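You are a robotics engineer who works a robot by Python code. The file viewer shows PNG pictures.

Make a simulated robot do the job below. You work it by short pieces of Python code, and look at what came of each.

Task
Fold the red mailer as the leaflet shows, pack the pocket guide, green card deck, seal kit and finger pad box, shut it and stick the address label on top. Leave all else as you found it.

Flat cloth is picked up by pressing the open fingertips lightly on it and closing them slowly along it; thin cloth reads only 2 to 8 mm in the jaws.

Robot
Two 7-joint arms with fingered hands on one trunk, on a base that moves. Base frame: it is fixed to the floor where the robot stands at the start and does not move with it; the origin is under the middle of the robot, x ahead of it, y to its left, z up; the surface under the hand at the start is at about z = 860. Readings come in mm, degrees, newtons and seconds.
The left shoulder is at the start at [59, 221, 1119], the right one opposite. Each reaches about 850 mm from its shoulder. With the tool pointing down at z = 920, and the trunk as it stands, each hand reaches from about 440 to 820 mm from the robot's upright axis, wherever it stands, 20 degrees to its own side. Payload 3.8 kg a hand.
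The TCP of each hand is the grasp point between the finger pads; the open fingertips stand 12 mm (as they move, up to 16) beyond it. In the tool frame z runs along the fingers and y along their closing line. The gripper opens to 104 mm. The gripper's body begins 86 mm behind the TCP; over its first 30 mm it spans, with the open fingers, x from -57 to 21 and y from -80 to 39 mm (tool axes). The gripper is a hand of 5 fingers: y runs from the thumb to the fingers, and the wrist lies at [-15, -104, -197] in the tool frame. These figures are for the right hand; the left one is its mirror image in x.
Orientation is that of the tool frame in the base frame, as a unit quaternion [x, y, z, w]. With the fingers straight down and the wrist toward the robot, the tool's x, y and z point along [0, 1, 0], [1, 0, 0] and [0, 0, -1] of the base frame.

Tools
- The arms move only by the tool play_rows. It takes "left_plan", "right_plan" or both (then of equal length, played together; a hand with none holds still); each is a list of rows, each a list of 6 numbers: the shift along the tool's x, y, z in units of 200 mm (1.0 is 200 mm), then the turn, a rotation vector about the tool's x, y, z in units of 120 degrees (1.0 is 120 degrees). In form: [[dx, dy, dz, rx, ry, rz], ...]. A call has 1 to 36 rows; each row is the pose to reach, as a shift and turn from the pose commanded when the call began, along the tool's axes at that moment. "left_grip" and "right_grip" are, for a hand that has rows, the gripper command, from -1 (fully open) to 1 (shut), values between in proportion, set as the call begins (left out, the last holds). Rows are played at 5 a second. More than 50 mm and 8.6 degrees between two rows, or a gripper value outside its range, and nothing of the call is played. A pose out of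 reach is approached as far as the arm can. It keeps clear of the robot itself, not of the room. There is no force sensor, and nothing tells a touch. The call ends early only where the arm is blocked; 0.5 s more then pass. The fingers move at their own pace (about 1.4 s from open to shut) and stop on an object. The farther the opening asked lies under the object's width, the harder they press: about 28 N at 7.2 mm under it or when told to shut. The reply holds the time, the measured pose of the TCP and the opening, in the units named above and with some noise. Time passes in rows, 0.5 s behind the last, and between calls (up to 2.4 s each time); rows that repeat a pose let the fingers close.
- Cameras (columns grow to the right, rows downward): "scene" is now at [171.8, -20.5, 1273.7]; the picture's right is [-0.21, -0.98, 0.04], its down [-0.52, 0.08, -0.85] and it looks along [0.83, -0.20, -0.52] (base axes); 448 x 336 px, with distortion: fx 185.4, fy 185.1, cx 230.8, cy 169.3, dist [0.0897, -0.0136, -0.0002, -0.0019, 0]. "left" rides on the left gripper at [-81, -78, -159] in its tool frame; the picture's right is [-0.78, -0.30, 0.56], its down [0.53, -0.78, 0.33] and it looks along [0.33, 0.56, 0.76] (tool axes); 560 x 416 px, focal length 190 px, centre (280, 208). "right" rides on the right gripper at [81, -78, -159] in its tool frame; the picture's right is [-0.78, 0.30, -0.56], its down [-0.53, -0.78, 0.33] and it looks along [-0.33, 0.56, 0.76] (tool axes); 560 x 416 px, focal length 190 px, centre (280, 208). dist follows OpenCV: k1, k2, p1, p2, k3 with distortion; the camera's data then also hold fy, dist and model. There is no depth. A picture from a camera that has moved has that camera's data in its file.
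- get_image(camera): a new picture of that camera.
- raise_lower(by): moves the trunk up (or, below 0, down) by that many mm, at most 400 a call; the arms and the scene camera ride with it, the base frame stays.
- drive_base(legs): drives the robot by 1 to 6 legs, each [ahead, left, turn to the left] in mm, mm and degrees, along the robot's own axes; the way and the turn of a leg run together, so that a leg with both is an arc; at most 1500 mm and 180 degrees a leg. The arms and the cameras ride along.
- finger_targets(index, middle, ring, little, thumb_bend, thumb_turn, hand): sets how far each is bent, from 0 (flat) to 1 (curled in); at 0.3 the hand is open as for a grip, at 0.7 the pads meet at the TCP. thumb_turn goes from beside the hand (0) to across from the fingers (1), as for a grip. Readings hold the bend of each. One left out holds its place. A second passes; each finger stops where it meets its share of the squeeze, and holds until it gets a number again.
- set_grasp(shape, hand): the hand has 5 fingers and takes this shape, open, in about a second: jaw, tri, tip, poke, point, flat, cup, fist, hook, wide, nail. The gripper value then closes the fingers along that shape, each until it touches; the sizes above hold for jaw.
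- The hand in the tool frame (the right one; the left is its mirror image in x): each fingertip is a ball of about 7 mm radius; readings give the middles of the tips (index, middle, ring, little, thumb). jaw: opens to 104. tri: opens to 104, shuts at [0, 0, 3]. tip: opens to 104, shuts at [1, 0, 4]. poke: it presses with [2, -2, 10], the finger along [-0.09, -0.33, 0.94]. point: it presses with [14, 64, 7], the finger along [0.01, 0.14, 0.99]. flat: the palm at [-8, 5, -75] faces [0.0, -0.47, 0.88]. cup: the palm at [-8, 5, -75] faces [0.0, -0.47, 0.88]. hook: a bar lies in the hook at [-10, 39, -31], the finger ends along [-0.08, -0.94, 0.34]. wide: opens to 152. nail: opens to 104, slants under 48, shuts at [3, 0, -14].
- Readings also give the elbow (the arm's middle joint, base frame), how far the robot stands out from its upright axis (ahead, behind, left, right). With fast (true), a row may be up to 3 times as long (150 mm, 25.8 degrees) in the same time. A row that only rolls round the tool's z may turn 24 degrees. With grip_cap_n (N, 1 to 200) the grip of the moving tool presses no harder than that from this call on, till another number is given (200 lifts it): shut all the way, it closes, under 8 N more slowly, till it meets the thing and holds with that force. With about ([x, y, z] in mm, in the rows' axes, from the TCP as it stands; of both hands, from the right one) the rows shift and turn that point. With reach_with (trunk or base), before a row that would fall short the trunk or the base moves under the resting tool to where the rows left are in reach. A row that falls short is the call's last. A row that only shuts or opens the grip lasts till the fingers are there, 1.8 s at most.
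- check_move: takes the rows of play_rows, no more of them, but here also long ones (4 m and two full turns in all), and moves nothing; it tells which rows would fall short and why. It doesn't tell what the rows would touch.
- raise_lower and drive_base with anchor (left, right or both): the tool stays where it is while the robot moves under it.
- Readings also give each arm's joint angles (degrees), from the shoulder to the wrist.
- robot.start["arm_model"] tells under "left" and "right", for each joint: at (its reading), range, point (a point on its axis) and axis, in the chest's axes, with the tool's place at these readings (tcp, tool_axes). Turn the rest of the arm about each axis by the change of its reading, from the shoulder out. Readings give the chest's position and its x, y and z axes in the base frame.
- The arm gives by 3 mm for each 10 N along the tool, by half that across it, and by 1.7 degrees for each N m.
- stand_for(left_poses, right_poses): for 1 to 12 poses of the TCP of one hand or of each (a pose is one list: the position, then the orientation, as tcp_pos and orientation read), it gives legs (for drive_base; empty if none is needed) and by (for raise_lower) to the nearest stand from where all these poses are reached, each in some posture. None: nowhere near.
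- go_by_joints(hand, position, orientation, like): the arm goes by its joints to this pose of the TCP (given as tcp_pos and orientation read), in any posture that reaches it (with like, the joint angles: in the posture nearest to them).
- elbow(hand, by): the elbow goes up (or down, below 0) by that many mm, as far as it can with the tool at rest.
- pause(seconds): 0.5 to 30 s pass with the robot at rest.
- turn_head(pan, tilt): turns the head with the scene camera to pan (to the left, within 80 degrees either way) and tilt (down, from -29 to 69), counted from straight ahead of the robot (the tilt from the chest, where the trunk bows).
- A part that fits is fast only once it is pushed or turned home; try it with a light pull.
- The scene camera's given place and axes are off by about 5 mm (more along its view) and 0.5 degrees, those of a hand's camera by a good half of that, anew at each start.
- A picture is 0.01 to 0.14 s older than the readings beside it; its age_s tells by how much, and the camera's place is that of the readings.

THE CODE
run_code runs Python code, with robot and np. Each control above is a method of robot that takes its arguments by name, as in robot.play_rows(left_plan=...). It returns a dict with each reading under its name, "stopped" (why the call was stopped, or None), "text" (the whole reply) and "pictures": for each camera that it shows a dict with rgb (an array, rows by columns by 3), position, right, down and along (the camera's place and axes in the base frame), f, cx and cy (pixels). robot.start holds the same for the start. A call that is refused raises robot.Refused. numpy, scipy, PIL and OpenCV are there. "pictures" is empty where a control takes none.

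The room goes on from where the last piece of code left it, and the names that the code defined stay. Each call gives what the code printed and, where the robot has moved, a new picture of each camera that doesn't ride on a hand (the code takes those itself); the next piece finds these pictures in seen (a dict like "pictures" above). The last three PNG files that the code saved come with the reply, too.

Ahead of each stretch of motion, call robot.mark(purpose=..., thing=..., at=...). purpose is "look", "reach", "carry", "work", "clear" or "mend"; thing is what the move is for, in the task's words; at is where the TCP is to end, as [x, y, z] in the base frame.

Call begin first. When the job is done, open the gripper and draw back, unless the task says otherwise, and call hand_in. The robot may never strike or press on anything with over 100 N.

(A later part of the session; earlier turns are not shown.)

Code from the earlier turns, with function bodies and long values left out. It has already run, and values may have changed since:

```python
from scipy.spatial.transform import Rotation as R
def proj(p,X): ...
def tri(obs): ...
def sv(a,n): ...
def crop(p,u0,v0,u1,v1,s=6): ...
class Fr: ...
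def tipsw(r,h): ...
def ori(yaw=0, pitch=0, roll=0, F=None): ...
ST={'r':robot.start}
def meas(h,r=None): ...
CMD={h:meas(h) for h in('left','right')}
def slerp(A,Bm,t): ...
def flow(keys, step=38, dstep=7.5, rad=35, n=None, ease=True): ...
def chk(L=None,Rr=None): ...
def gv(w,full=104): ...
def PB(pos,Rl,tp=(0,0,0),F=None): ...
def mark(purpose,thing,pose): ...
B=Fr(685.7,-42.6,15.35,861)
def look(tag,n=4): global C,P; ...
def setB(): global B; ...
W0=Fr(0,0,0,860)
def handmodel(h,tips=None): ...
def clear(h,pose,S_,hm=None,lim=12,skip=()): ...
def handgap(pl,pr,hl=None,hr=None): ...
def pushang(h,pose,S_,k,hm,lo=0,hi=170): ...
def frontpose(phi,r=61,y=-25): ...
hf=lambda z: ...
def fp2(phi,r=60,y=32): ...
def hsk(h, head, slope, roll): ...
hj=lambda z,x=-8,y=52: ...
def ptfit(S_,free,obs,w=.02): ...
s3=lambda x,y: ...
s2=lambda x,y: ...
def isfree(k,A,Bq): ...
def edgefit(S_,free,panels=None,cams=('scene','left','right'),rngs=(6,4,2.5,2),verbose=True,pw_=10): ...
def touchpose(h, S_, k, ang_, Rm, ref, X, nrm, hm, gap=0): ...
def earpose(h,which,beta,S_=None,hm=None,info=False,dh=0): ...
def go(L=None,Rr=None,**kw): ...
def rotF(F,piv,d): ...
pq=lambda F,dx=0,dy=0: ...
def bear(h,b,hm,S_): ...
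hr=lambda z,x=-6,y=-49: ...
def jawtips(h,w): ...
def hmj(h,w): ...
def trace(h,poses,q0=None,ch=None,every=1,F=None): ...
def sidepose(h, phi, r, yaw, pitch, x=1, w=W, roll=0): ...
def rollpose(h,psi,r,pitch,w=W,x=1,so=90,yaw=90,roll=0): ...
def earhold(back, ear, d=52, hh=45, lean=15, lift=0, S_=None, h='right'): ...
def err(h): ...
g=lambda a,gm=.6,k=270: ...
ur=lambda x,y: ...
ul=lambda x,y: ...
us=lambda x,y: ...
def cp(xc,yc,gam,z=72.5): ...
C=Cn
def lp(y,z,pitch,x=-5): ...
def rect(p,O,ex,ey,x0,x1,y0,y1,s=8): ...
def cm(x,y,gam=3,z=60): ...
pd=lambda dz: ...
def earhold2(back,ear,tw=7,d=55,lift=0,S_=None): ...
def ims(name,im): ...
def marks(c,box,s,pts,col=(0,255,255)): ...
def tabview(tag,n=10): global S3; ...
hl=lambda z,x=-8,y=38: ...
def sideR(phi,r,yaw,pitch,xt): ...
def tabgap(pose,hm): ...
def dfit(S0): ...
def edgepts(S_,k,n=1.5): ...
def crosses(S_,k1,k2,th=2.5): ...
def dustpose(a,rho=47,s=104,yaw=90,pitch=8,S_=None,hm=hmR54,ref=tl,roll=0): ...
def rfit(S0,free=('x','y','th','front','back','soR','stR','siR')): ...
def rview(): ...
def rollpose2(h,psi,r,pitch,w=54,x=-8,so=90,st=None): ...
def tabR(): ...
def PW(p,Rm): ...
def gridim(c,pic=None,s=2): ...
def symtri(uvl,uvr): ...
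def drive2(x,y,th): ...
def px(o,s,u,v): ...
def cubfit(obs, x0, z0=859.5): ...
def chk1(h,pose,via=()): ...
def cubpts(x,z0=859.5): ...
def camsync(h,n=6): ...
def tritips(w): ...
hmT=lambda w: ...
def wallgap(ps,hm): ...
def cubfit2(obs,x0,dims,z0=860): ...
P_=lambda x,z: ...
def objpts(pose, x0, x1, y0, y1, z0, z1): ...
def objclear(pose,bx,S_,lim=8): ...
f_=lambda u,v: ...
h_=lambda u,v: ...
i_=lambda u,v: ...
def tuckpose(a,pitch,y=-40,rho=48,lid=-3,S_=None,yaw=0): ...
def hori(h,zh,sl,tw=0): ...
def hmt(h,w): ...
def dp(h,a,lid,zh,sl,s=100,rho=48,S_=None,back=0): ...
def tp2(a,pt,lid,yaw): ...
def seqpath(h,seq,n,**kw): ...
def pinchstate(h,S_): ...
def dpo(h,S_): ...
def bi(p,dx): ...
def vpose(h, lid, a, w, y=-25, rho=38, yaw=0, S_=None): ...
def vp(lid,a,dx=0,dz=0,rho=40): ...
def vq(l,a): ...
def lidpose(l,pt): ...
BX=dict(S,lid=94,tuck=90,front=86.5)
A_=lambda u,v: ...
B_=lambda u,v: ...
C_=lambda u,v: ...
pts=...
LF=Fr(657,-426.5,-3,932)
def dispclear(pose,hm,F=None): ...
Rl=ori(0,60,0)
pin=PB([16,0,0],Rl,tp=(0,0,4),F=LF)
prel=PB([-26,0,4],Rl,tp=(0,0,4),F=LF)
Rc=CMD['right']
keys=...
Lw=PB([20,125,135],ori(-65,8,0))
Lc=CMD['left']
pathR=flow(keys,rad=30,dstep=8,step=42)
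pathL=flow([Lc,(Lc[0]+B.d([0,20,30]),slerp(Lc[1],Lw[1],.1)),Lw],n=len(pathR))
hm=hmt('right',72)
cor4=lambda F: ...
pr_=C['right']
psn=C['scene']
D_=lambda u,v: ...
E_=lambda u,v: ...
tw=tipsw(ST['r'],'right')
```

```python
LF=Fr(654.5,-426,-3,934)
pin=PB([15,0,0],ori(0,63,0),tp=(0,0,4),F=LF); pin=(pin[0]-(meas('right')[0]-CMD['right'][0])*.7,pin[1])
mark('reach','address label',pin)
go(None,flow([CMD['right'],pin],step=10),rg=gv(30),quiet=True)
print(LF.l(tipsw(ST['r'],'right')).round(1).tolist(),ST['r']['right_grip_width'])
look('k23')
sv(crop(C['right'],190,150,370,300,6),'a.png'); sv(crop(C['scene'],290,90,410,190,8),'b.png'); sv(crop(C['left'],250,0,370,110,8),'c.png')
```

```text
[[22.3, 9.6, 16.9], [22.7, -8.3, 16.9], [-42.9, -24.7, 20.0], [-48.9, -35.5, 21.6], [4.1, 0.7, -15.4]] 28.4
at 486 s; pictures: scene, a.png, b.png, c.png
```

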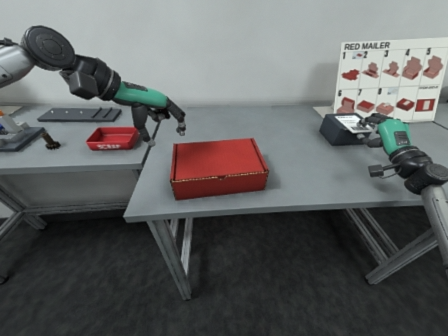

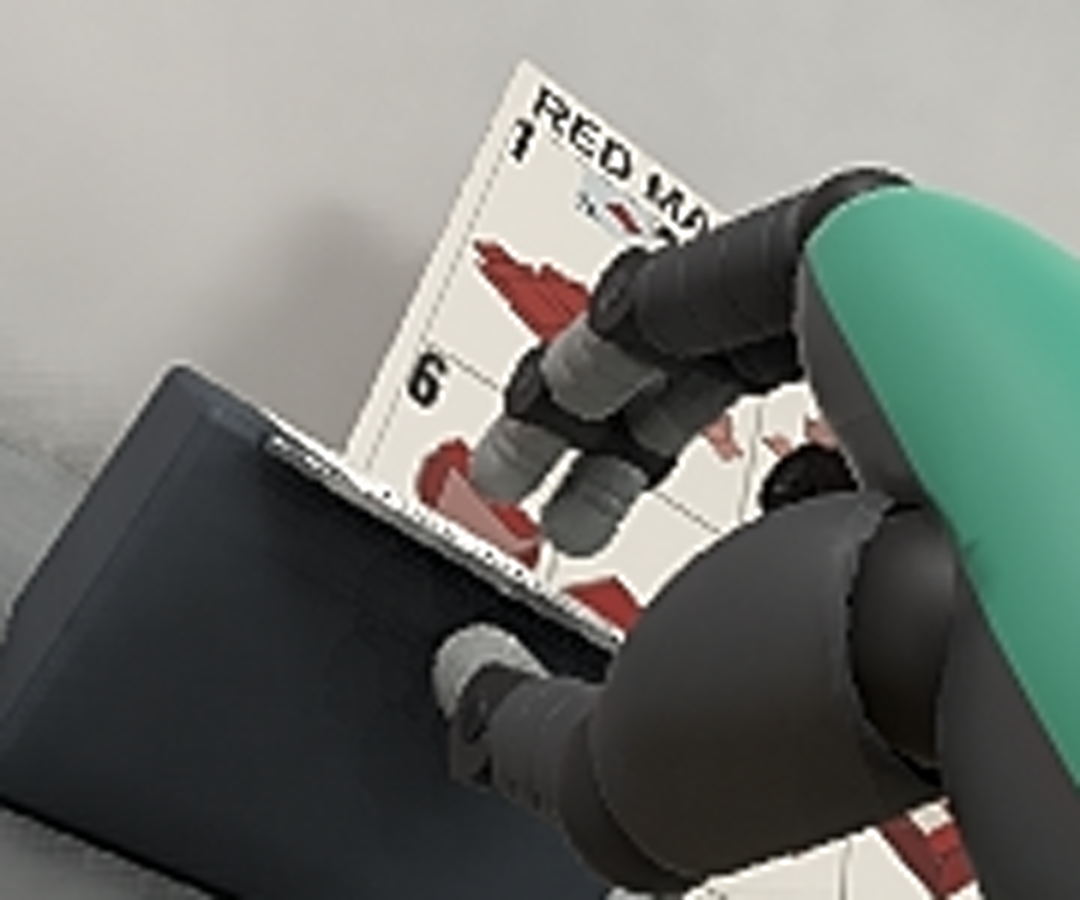

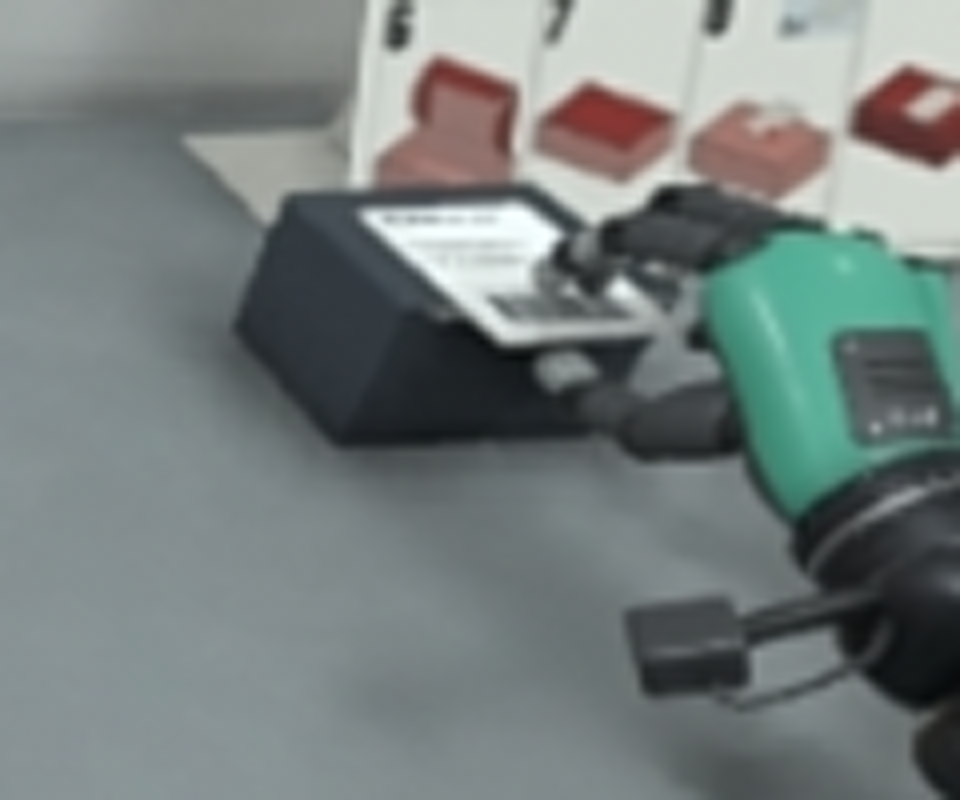

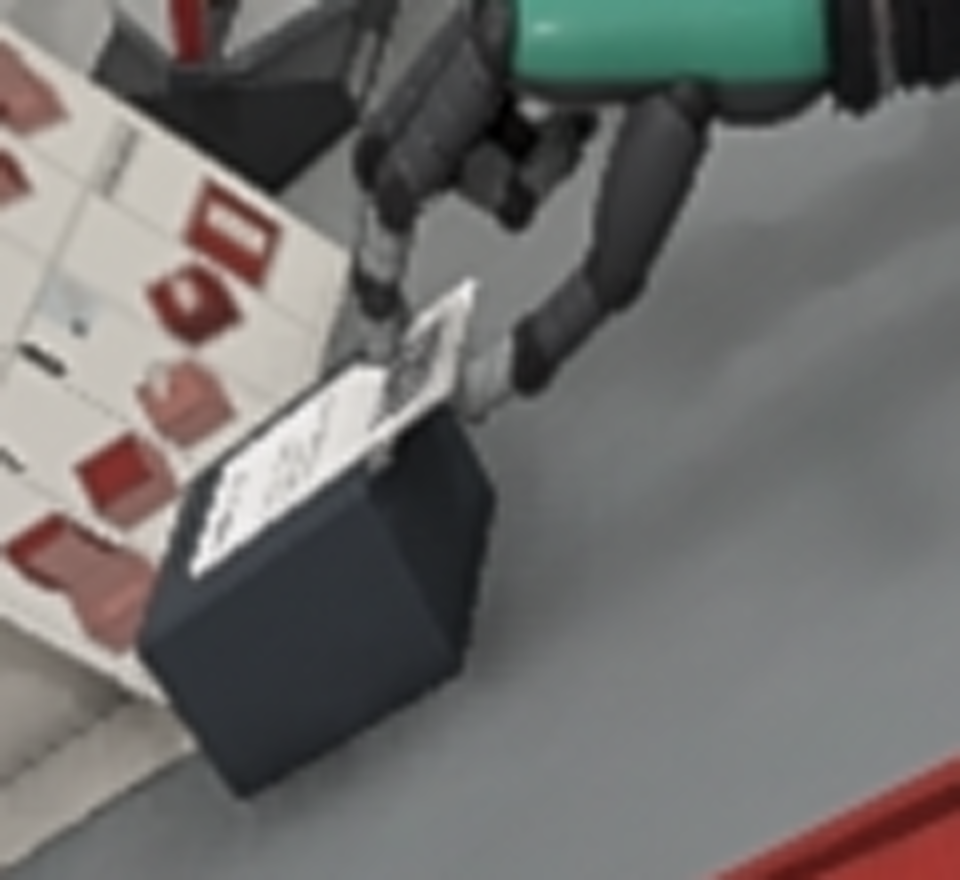

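```python
p1=(CMD['right'][0]+LF.d([3,0,0]),CMD['right'][1])
mark('reach','address label',p1)
go(None,[p1]*5,rg=1,grip_cap_n=10,quiet=True)
print(LF.l(tipsw(ST['r'],'right')).round(1).tolist(),ST['r']['right_grip_width'],LF.d([0,0,0]),(meas('right')[0]-CMD['right'][0]).round(1))
look('k24')
sv(crop(C['right'],190,150,370,300,6),'a.png'); sv(crop(C['scene'],290,90,410,190,8),'b.png'); sv(crop(C['left'],250,0,370,110,8),'c.png')
```

```text
[[21.5, 11.1, 7.0], [21.4, -6.5, 7.6], [-38.8, -23.8, 19.8], [-44.5, -34.7, 21.7], [13.0, 1.4, -6.5]] 1.4 [0. 0. 0.] [-1.1 -0.2 -0.2]
at 488 s; pictures: scene, a.png, b.png, c.png
```

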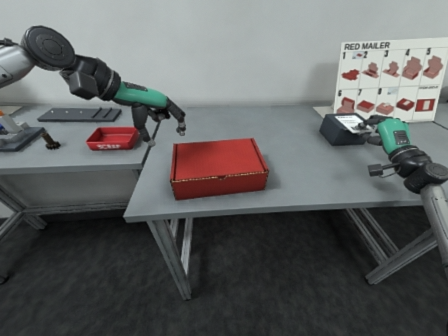

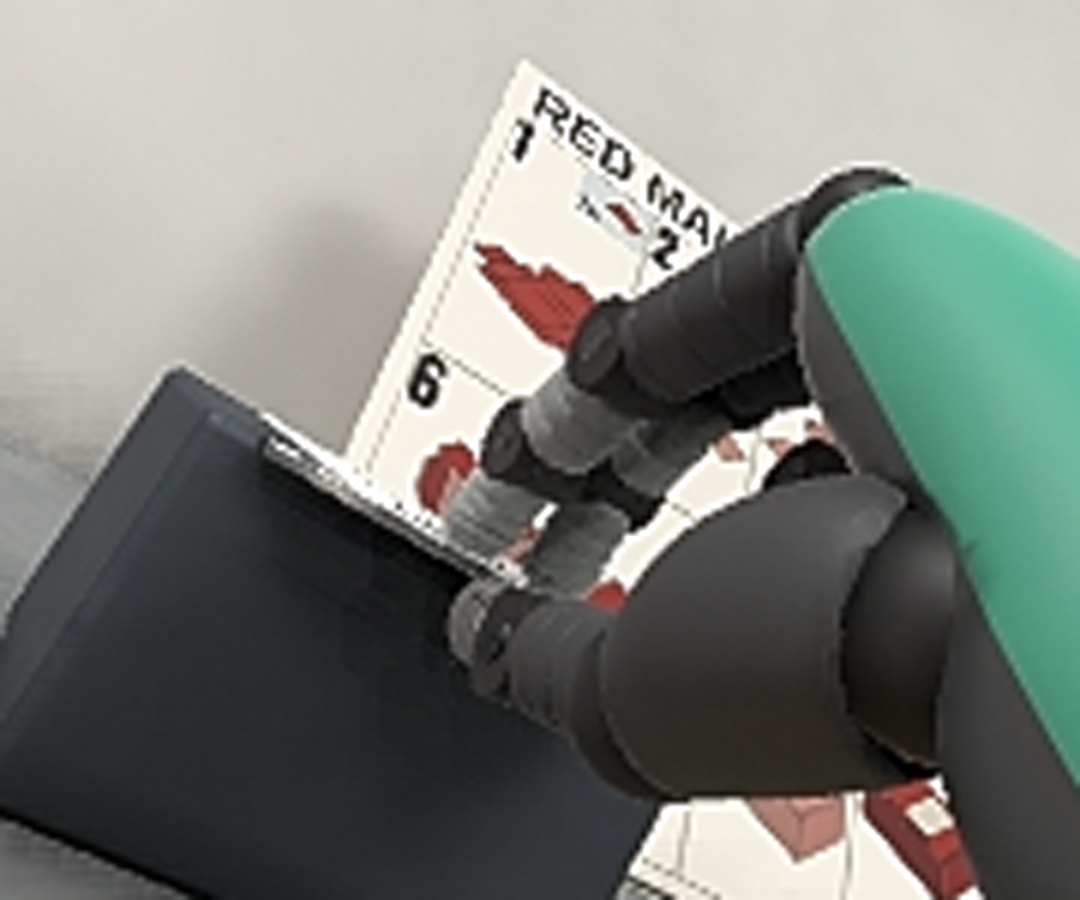

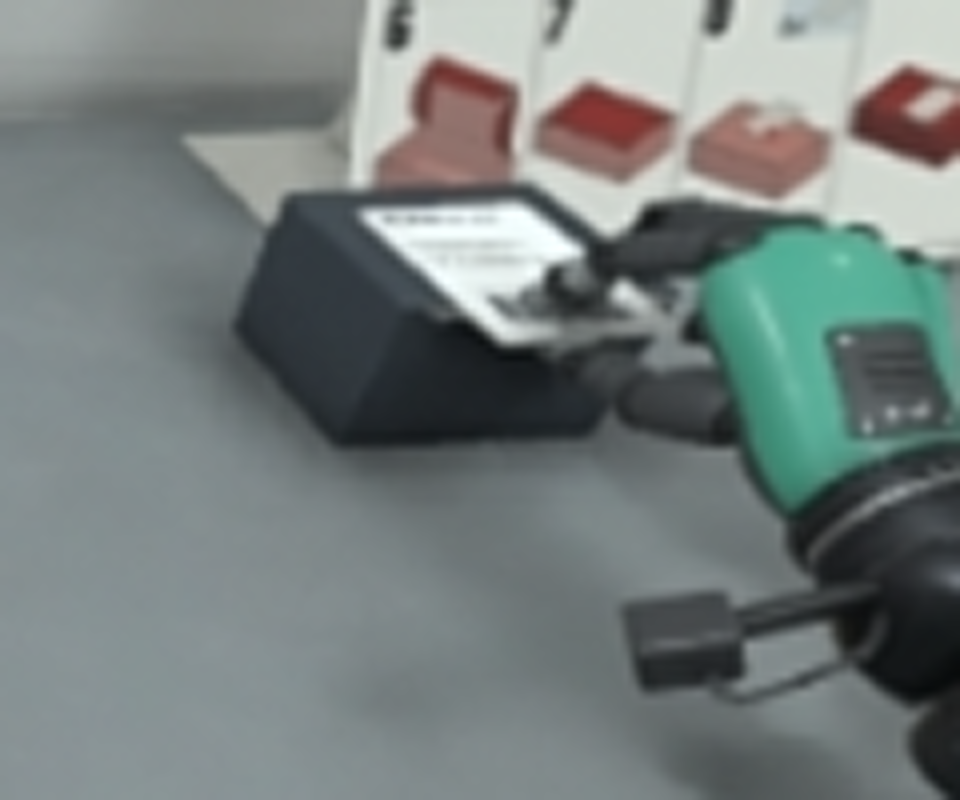

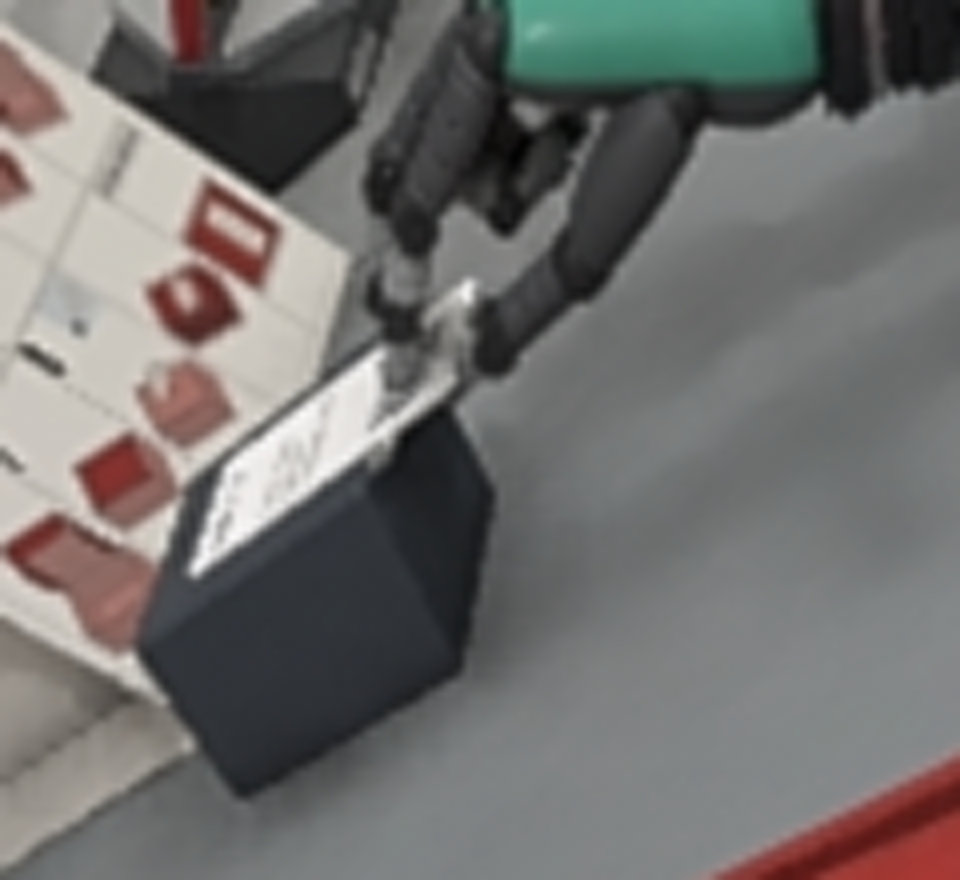

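```python
c0=CMD['right']; p2=(c0[0]+LF.d([-22,0,20]),c0[1])
mark('work','address label',p2)
go(None,flow([c0,p2],step=6),quiet=True)
print(LF.l(tipsw(ST['r'],'right')).round(1).tolist(),ST['r']['right_grip_width'],(meas('right')[0]-CMD['right'][0]).round(1))
look('k25')
sv(crop(C['right'],190,150,370,300,6),'a.png'); sv(crop(C['scene'],290,90,410,190,8),'b.png'); sv(crop(C['left'],250,0,370,110,8),'c.png')
```

```text
[[-3.9, 9.4, 24.9], [-2.7, -7.4, 24.5], [-69.4, -23.9, 44.7], [-74.5, -35.9, 46.8], [-9.6, 1.8, 14.8]] 1.9 [-2.2  0.1 -0.5]
at 490 s; pictures: scene, a.png, b.png, c.png
```

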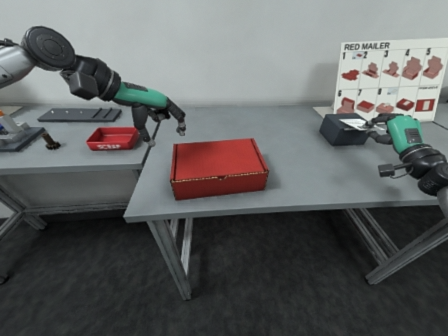

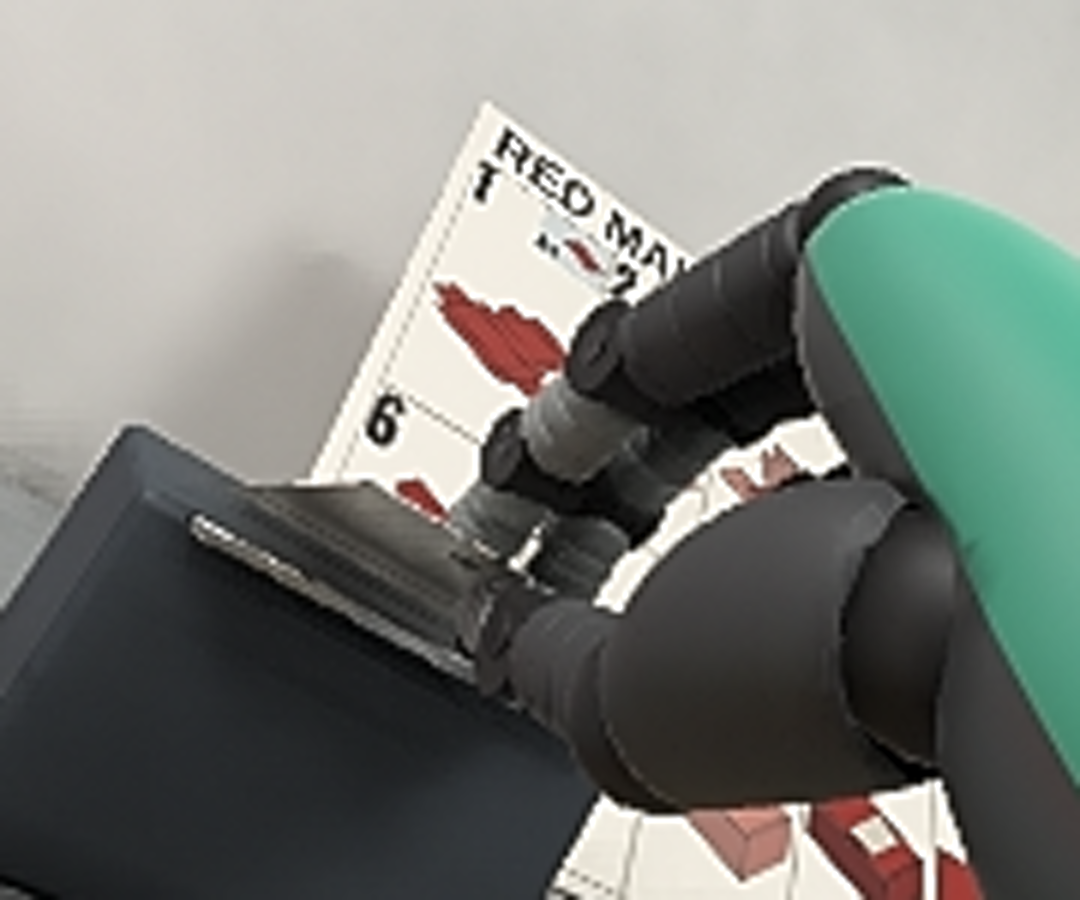

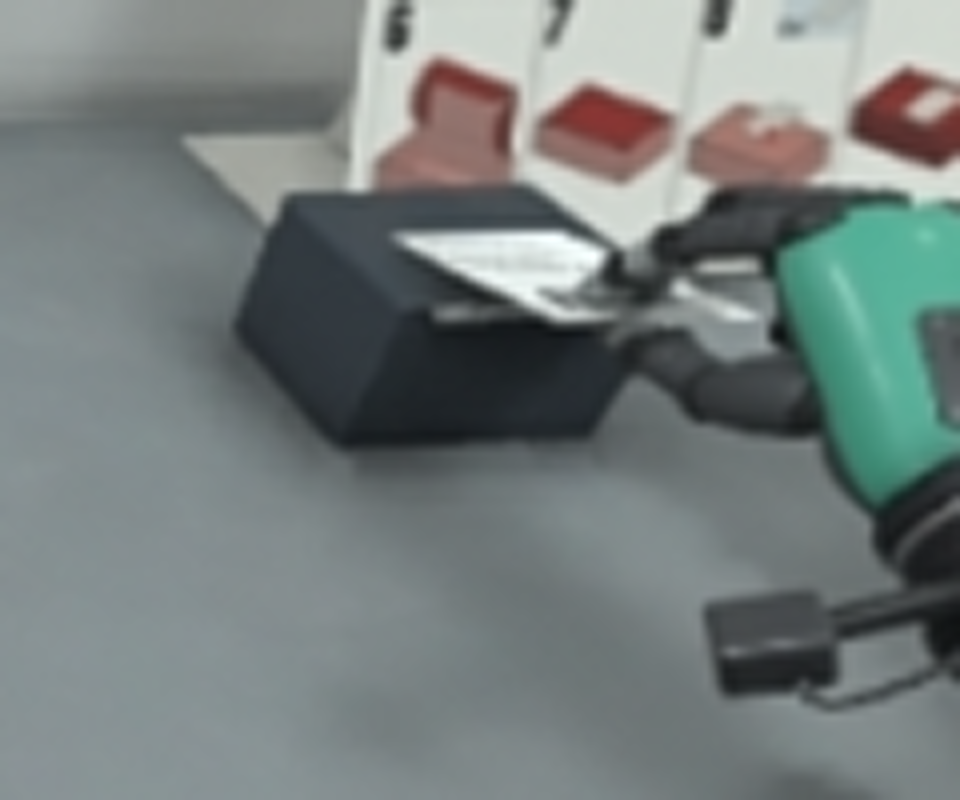

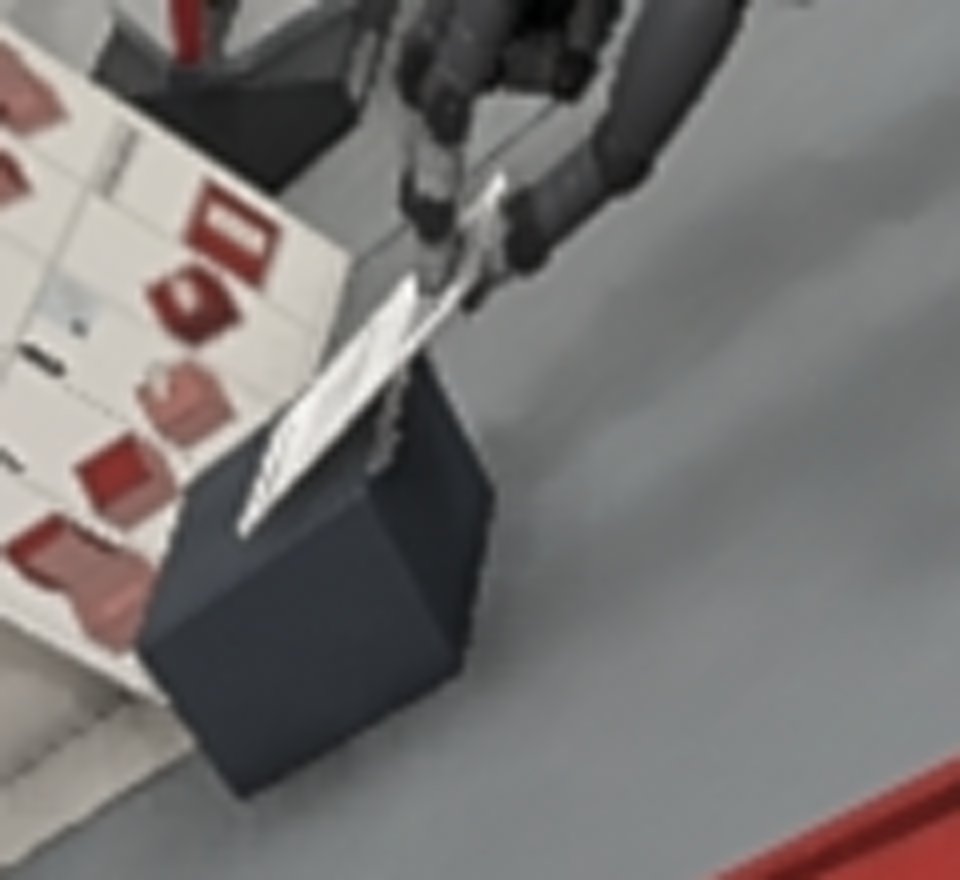

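```python
S=edgefit(dict(BX,lid=94,tuck=90),['x','y','th'],pw_=3,panels=['base','front','back','soL','soR','stL','stR'],cams=('scene','left'))
BX=dict(S); setB()
c0=CMD['right']; hov=PB([-34,0,132],ori(0,72,0),tp=(0,0,4))
keys=[c0,(c0[0]+LF.d([-22,6,48]),slerp(c0[1],hov[1],.3)),(np.array([585,-200,1010.]),slerp(c0[1],hov[1],.8)),hov]
pathR=flow(keys,rad=35,step=40)
hm=hmt('right',2)
for b in pathR: print(b[0].round(),clear('right',b,BX,hm,lim=15),handgap(CMD['left'],b,None,hm))
q=trace('right',pathR,every=3)
mark('carry','address label',hov)
go(None,pathR)
look('k26')
sv(crop(C['right'],130,100,430,350,4),'a.png'); sv(crop(C['scene'],150,90,300,230,7),'b.png'); sv(crop(C['left'],240,40,480,300,4),'c.png')
```

```text
fit {'x': 584.2, 'y': 54.8, 'th': 1.4} n 408 med 0.65 {}
[ 640. -422.  970.] {} ('index2', 'cam', 463)
[ 627. -408.  996.] {} ('index2', 'cam', 457)
[ 618. -373. 1004.] {} ('index2', 'cam', 429)
[ 610. -335. 1005.] {} ('index2', 'cam', 399)
[ 603. -298. 1007.] {} ('index2', 'cam', 370)
[ 596. -260. 1008.] {} ('index2', 'cam', 342)
[ 589. -222. 1009.] {} ('index2', 'cam', 317)
[ 583. -185. 1009.] {} ('index2', 'cam', 293)
[ 577. -147. 1006.] {} ('index2', 'index3', 265)
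[ 571. -109. 1004.] {} ('index2', 'index3', 228)
[ 565.  -71. 1001.] {} ('index2', 'index3', 192)
[560. -33. 999.] {} ('index2', 'index3', 157)
[554.   5. 996.] {} ('index2', 'index3', 123)
[549.  37. 994.] {} ('index2', 'index3', 96)
[546.  54. 993.] {} ('index2', 'index3', 84)
0 [  45. -478.  110.] [ 24  33  16  84 102 -20 -69] e 0.0 el [-468. -338.   32.]
3 [  17. -391.  145.] [ 14  31  15 105  73 -13 -39] e 0.0 el [-506. -322.   12.]
6 [  -2. -277.  149.] [ 11  11  11 119  44 -17 -28] e 0.0 el [-512. -229.  -28.]
9 [ -17. -163.  144.] [  5  -3  -2 126  16 -14 -18] e 0.0 el [-532. -149.  -36.]
12 [-32. -49. 136.] [ -2 -16 -17 125 -16  -7  -5] e 0.0 el [-558.  -70.  -20.]
14 [-38.   0. 133.] [ -6 -21 -23 121 -37  -3   7] e 13.2 el [-574.  -44.   -8.]
left tcp [ 22.7 124.2 135.6] err [ 1.8 -1.7  0.6] ang 0.2 w 60.8 q [ 93  48 -71  90 101 -62 -22] el [-264.  455.  241.]
    tips [[29.5, 86.5, 136.6], [46.2, 93.7, 136.6], [39.7, 147.5, 188.9], [49.8, 154.0, 194.7], [7.5, 158.4, 127.8]] bend [0.47, 0.47, 0.95, 0.96, 0.46, 1.0]
right tcp [-37.8  -0.9 135.9] err [ 0.  -0.9  2.7] ang 0.4 w 2.9 q [  25   22  -49  122  112   50 -104] el [-450. -258.  -10.]
    tips [[-33.0, 7.6, 140.8], [-33.3, -9.9, 140.4], [-102.4, -26.1, 152.7], [-106.6, -38.1, 151.6], [-38.5, -1.3, 130.6]] bend [0.71, 0.71, 1.0, 1.0, 0.69, 1.0]
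t 493.4 stopped None chest [27.4, 102.0, 1124.3]
at 493 s; pictures: scene, a.png, b.png, c.png
```

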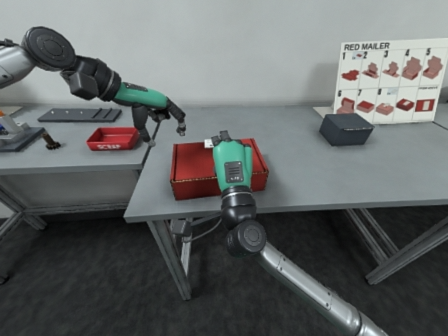

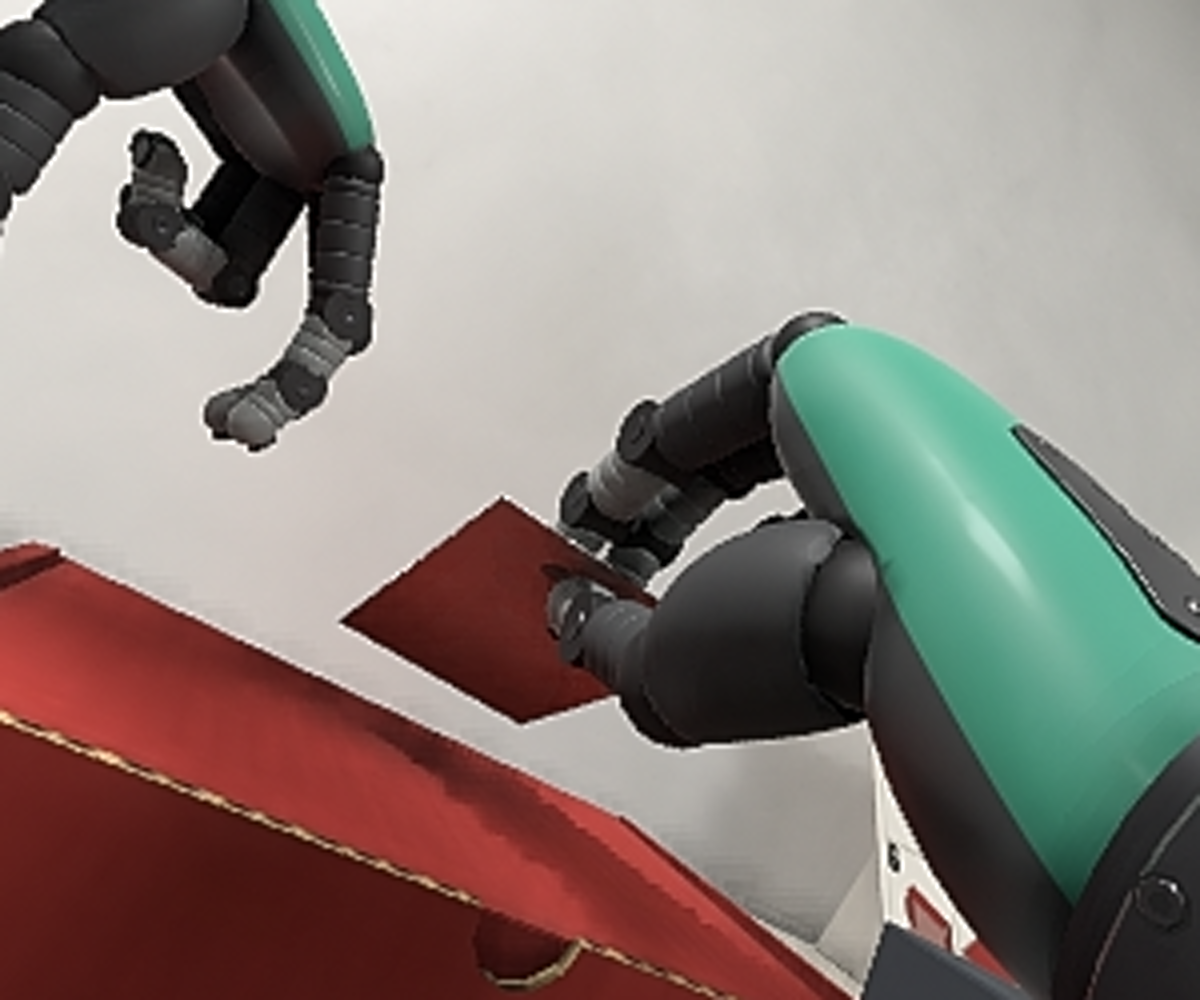

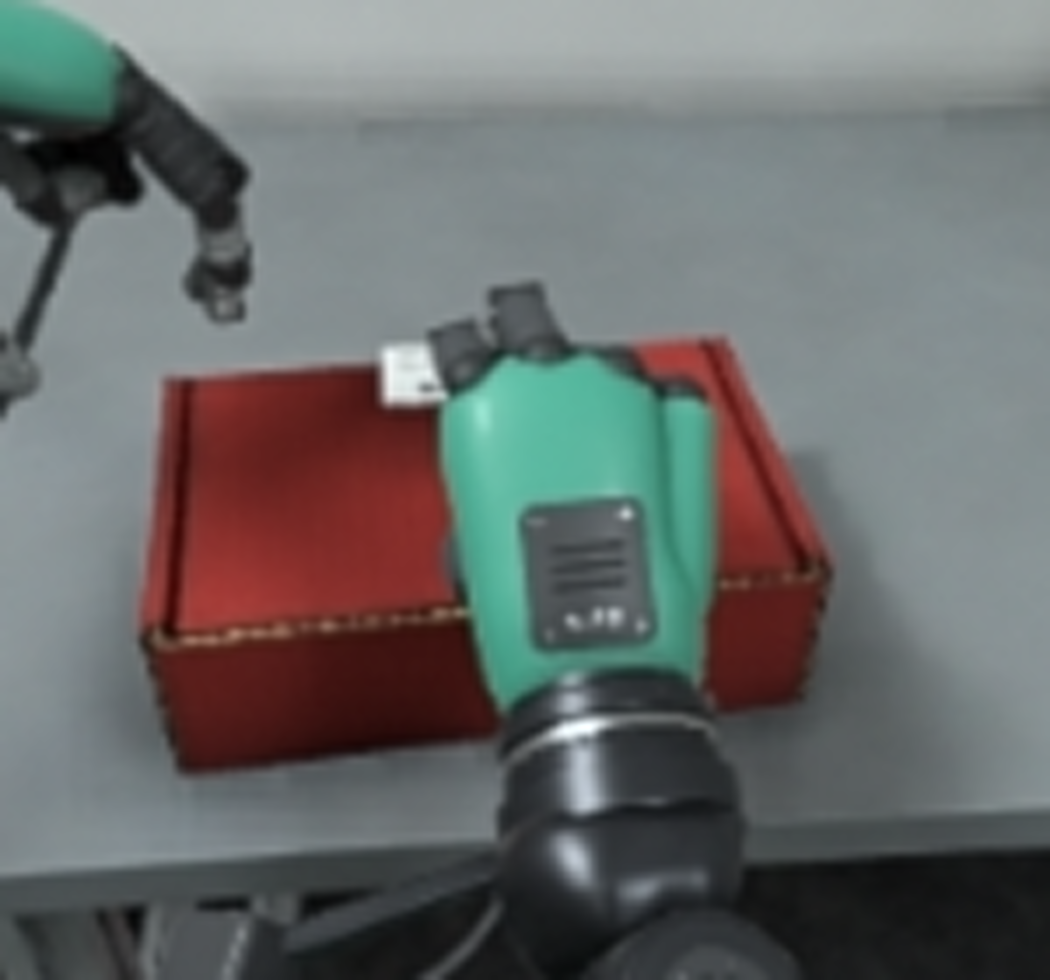

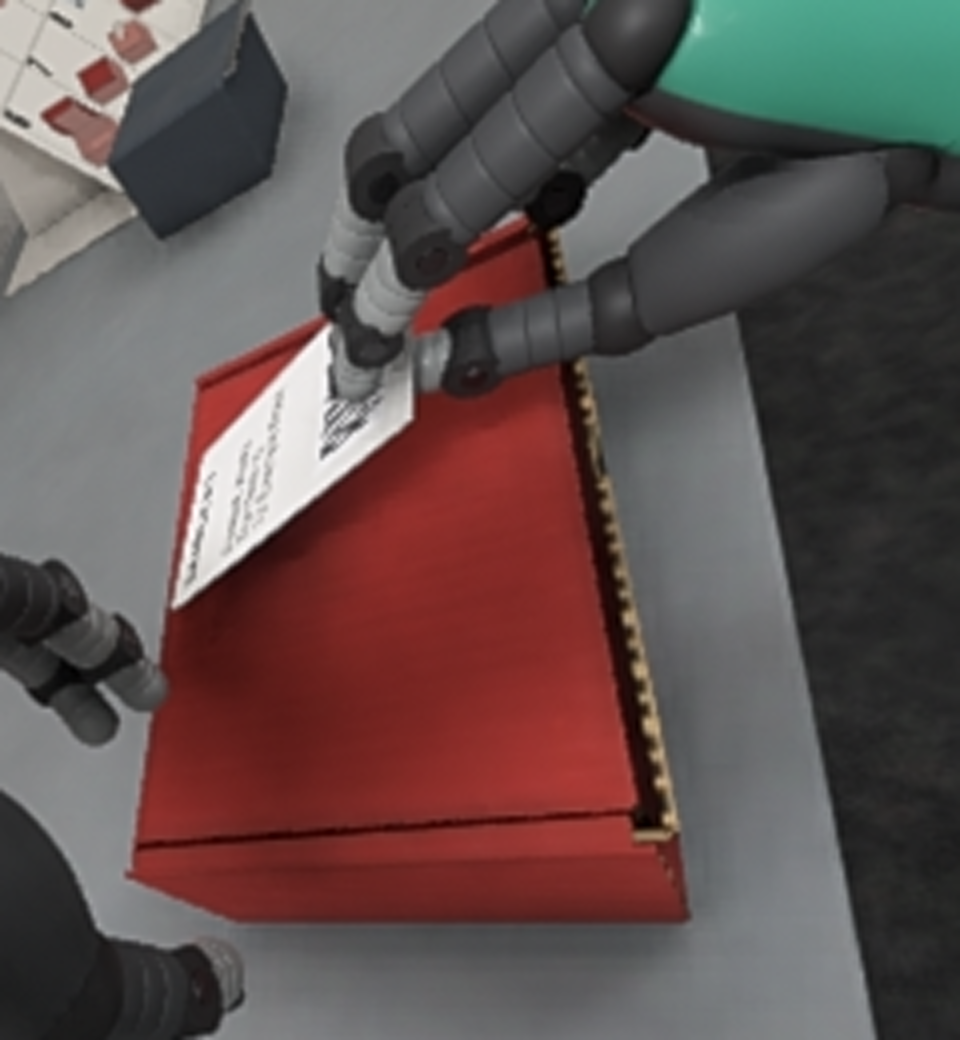

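```python
R_=lambda u,v:(C['right'],*px((130,100),4,u,v)); L_=lambda u,v:(C['left'],*px((240,40),4,u,v)); S_=lambda u,v:(C['scene'],*px((150,90),7,u,v))
co={}
for k,o in(('fl',[R_(502,495),L_(414,421),S_(383,405)]),('bl',[R_(341,622),L_(172,610),S_(380,346)]),('br',[R_(523,724),L_(203,455)])):
    X,e=tri(o); co[k]=B.l(X); print(k,co[k].round(1),np.array(e).tolist())
u=co['bl']-co['fl']; v=co['bl']-co['br']; print(np.linalg.norm(u),np.linalg.norm(v),'yaw',np.degrees(np.arctan2(u[1],u[0])),np.degrees(np.arctan2(-v[0],v[1])),'slope',np.degrees(np.arcsin(u[2]/np.linalg.norm(u))),'roll',np.degrees(np.arcsin(v[2]/np.linalg.norm(v))))
# lid corners seen from the left camera and the scene camera
for k,o in(('lid back-left',[L_(138,845),S_(190,380)]),('lid front-left',[L_(634,808),S_(180,628)]),('lid back-right',[L_(200,392),S_(700,343)])):
    X,e=tri(o); print(k,B.l(X).round(1),np.array(e).tolist())
hm=handmodel('right'); X=B.l(meas('right')[0]+hm[0]@meas('right')[1].T)
for n in('thumb1','thumb2','thumb3','flange','cam','wrist'):
    m=np.array([x==n for x in hm[2]]); i=np.argmin(X[m,2]-hm[1][m]); print(n,X[m][i].round(),round(X[m][i,2]-hm[1][m][i]))
```

```text
fl [-47.7  33.5 143.5] [[-0.6, -0.1], [0.2, -0.3], [0.1, -0.1]]
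bl [58.1 31.2 97.6] [[-0.3, -0.4], [-0.2, -0.1], [0.2, 0.2]]
br [ 55.1 -45.3  94.2] [[0.4, -0.1], [0.0, 0.3]]
115.36678975272854 76.62533140232503 yaw -1.2571104756112408 -2.2596372586664724 slope -23.425681664770103 roll 2.5502296144121206
lid back-left [ 75.5 111.5  77. ] [[0.1, 0.1], [0.0, -0.1]]
lid front-left [-72.4 109.9  74.1] [[-0.8, -0.9], [-0.3, 0.3]]
lid back-right [  74.8 -110.    77.6] [[0.1, 0.1], [0.0, -0.1]]
thumb1 [-136.    8.  137.] 120
thumb2 [-61.   1. 132.] 122
thumb3 [-39.  -1. 131.] 123
flange [-221.  -16.  105.] 69
cam [-223.   83.  107.] 81
wrist [-257.  -16.   97.] 45
at 493 s; pictures: none, as the robot has not moved
```

```python
pm,Rm_=meas('right'); far=B.w((co['bl']+co['br'])/2); far_t=Rm_.T@(far-pm); e=pm-CMD['right'][0]
dR=B.R@R.from_euler('y',-9,degrees=True).as_matrix()@R.from_euler('z',1.5,degrees=True).as_matrix()@R.from_euler('x',-2.2,degrees=True).as_matrix()@B.R.T
Rn=dR@CMD['right'][1]; lay=(B.w([59,0,76.3])-dR@Rm_@far_t-e*.8,Rn)
print(B.l(lay[0]+e),[B.l(lay[0]+e+dR@(B.w(co[k])-pm)).round(1) for k in co],clear('right',(lay[0]+e,Rn),BX,lim=15))
pathR=flow([CMD['right'],(lay[0]+[0,0,10],Rn),lay],step=9,dstep=4,rad=6)
def dab(x,z,yaw=-88,y=0): return PB([x,y,z],ori(yaw,0,0),tp=(0,0,11.4))
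d0=dab(42,82.5); d1=dab(42,112)
pathL=flow([CMD['left'],d1,d0],step=22,rad=18)
n=max(len(pathL),len(pathR)+3); pathL=flow([CMD['left'],d1,d0],rad=18,n=n); pathR+= [lay]*(n-len(pathR))
hl_=hmt('left',44)
print([handgap(a,(b[0]+e,b[1]),hl_) for a,b in zip(pathL,pathR)][-3:], handgap(dab(42,74),(lay[0]+e,Rn),hl_), n)
chk(pathL,pathR)
```

```text
[-40.6   5.1 101.3] [array([-52.3,  39.4, 105.8]), array([59.5, 38.1, 77.1]), array([ 58.5, -38.5,  76.5])] {'front': ('thumb1', 3), 'lid': ('thumb2', 7), 'tuck': ('thumb2', 8)}
[('index3', 'middle3', 60), ('index3', 'middle3', 62), ('thumb2', 'index3', 60)] ('thumb1', 'index3', 59) 9
CHECK every row is in reach
left fingertips at the last pose, as now bent (base frame): [[621.0, 17.0, 951.0], [639.0, 18.0, 951.0], [652.0, 63.0, 1011.0], [664.0, 65.0, 1017.0], [626.0, 93.0, 953.0]]
right fingertips at the last pose, as now bent (base frame): [[546.0, 67.0, 967.0], [546.0, 50.0, 967.0], [478.0, 31.0, 969.0], [474.0, 19.0, 968.0], [542.0, 59.0, 956.0]]
at 493 s; pictures: scene
```

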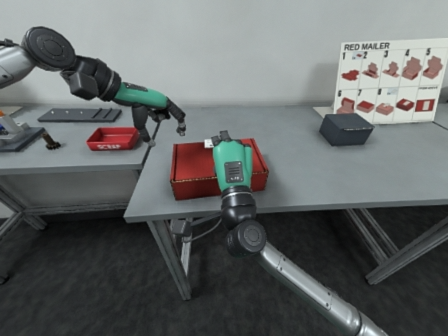

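```python
dR=B.R@R.from_euler('y',-7,degrees=True).as_matrix()@R.from_euler('z',1.5,degrees=True).as_matrix()@R.from_euler('x',-2.2,degrees=True).as_matrix()@B.R.T
Rn=dR@CMD['right'][1]; lay=(B.w([58.5,0,76.5])-dR@Rm_@far_t-e*.8,Rn)
print(B.l(lay[0]+e),clear('right',(lay[0]+e,Rn),BX,lim=15))
pathR=flow([CMD['right'],(lay[0]+[0,0,10],Rn),lay],step=9,dstep=4,rad=6)
d0=dab(43,82); d1=dab(43,114)
pathL=flow([CMD['left'],d1,d0],rad=18,n=11)
mark('carry','address label',lay)
go(pathL,pathR,lg=gv(42))
look('k27')
sv(crop(C['right'],130,100,430,350,4),'a.png'); sv(crop(C['scene'],150,90,300,230,7),'b.png'); sv(crop(C['left'],160,100,460,380,4),'c.png')
```

```text
[-40.2   5.1 104.9] {'front': ('thumb1', 8), 'lid': ('thumb2', 11), 'tuck': ('thumb2', 12)}
left tcp [45.3 -1.  96.2] err [ 2.3 -1.   2.8] ang 0.2 w 43.0 q [ 96  15 -74  53 104 -74 -48] el [-202.  299.  246.]
    tips [[38.4, -28.8, 91.6], [55.4, -28.5, 92.6], [70.4, 6.8, 151.8], [82.3, 8.4, 157.9], [44.9, 27.8, 92.8]] bend [0.54, 0.54, 0.95, 0.96, 0.53, 1.0]
right tcp [-41.4   6.5 106. ] err [-1.2  0.6  3.7] ang 0.3 w 2.5 q [ 24  24 -53 114  93  49 -86] el [-462. -266.   -6.]
    tips [[-37.4, 15.3, 111.1], [-37.9, -2.5, 111.0], [-107.1, -19.6, 115.9], [-110.9, -31.7, 114.7], [-40.2, 6.0, 100.1]] bend [0.71, 0.71, 1.0, 1.0, 0.69, 1.0]
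t 495.8 stopped None chest [27.3, 102.1, 1124.2]
at 496 s; pictures: scene, a.png, b.png, c.png
```

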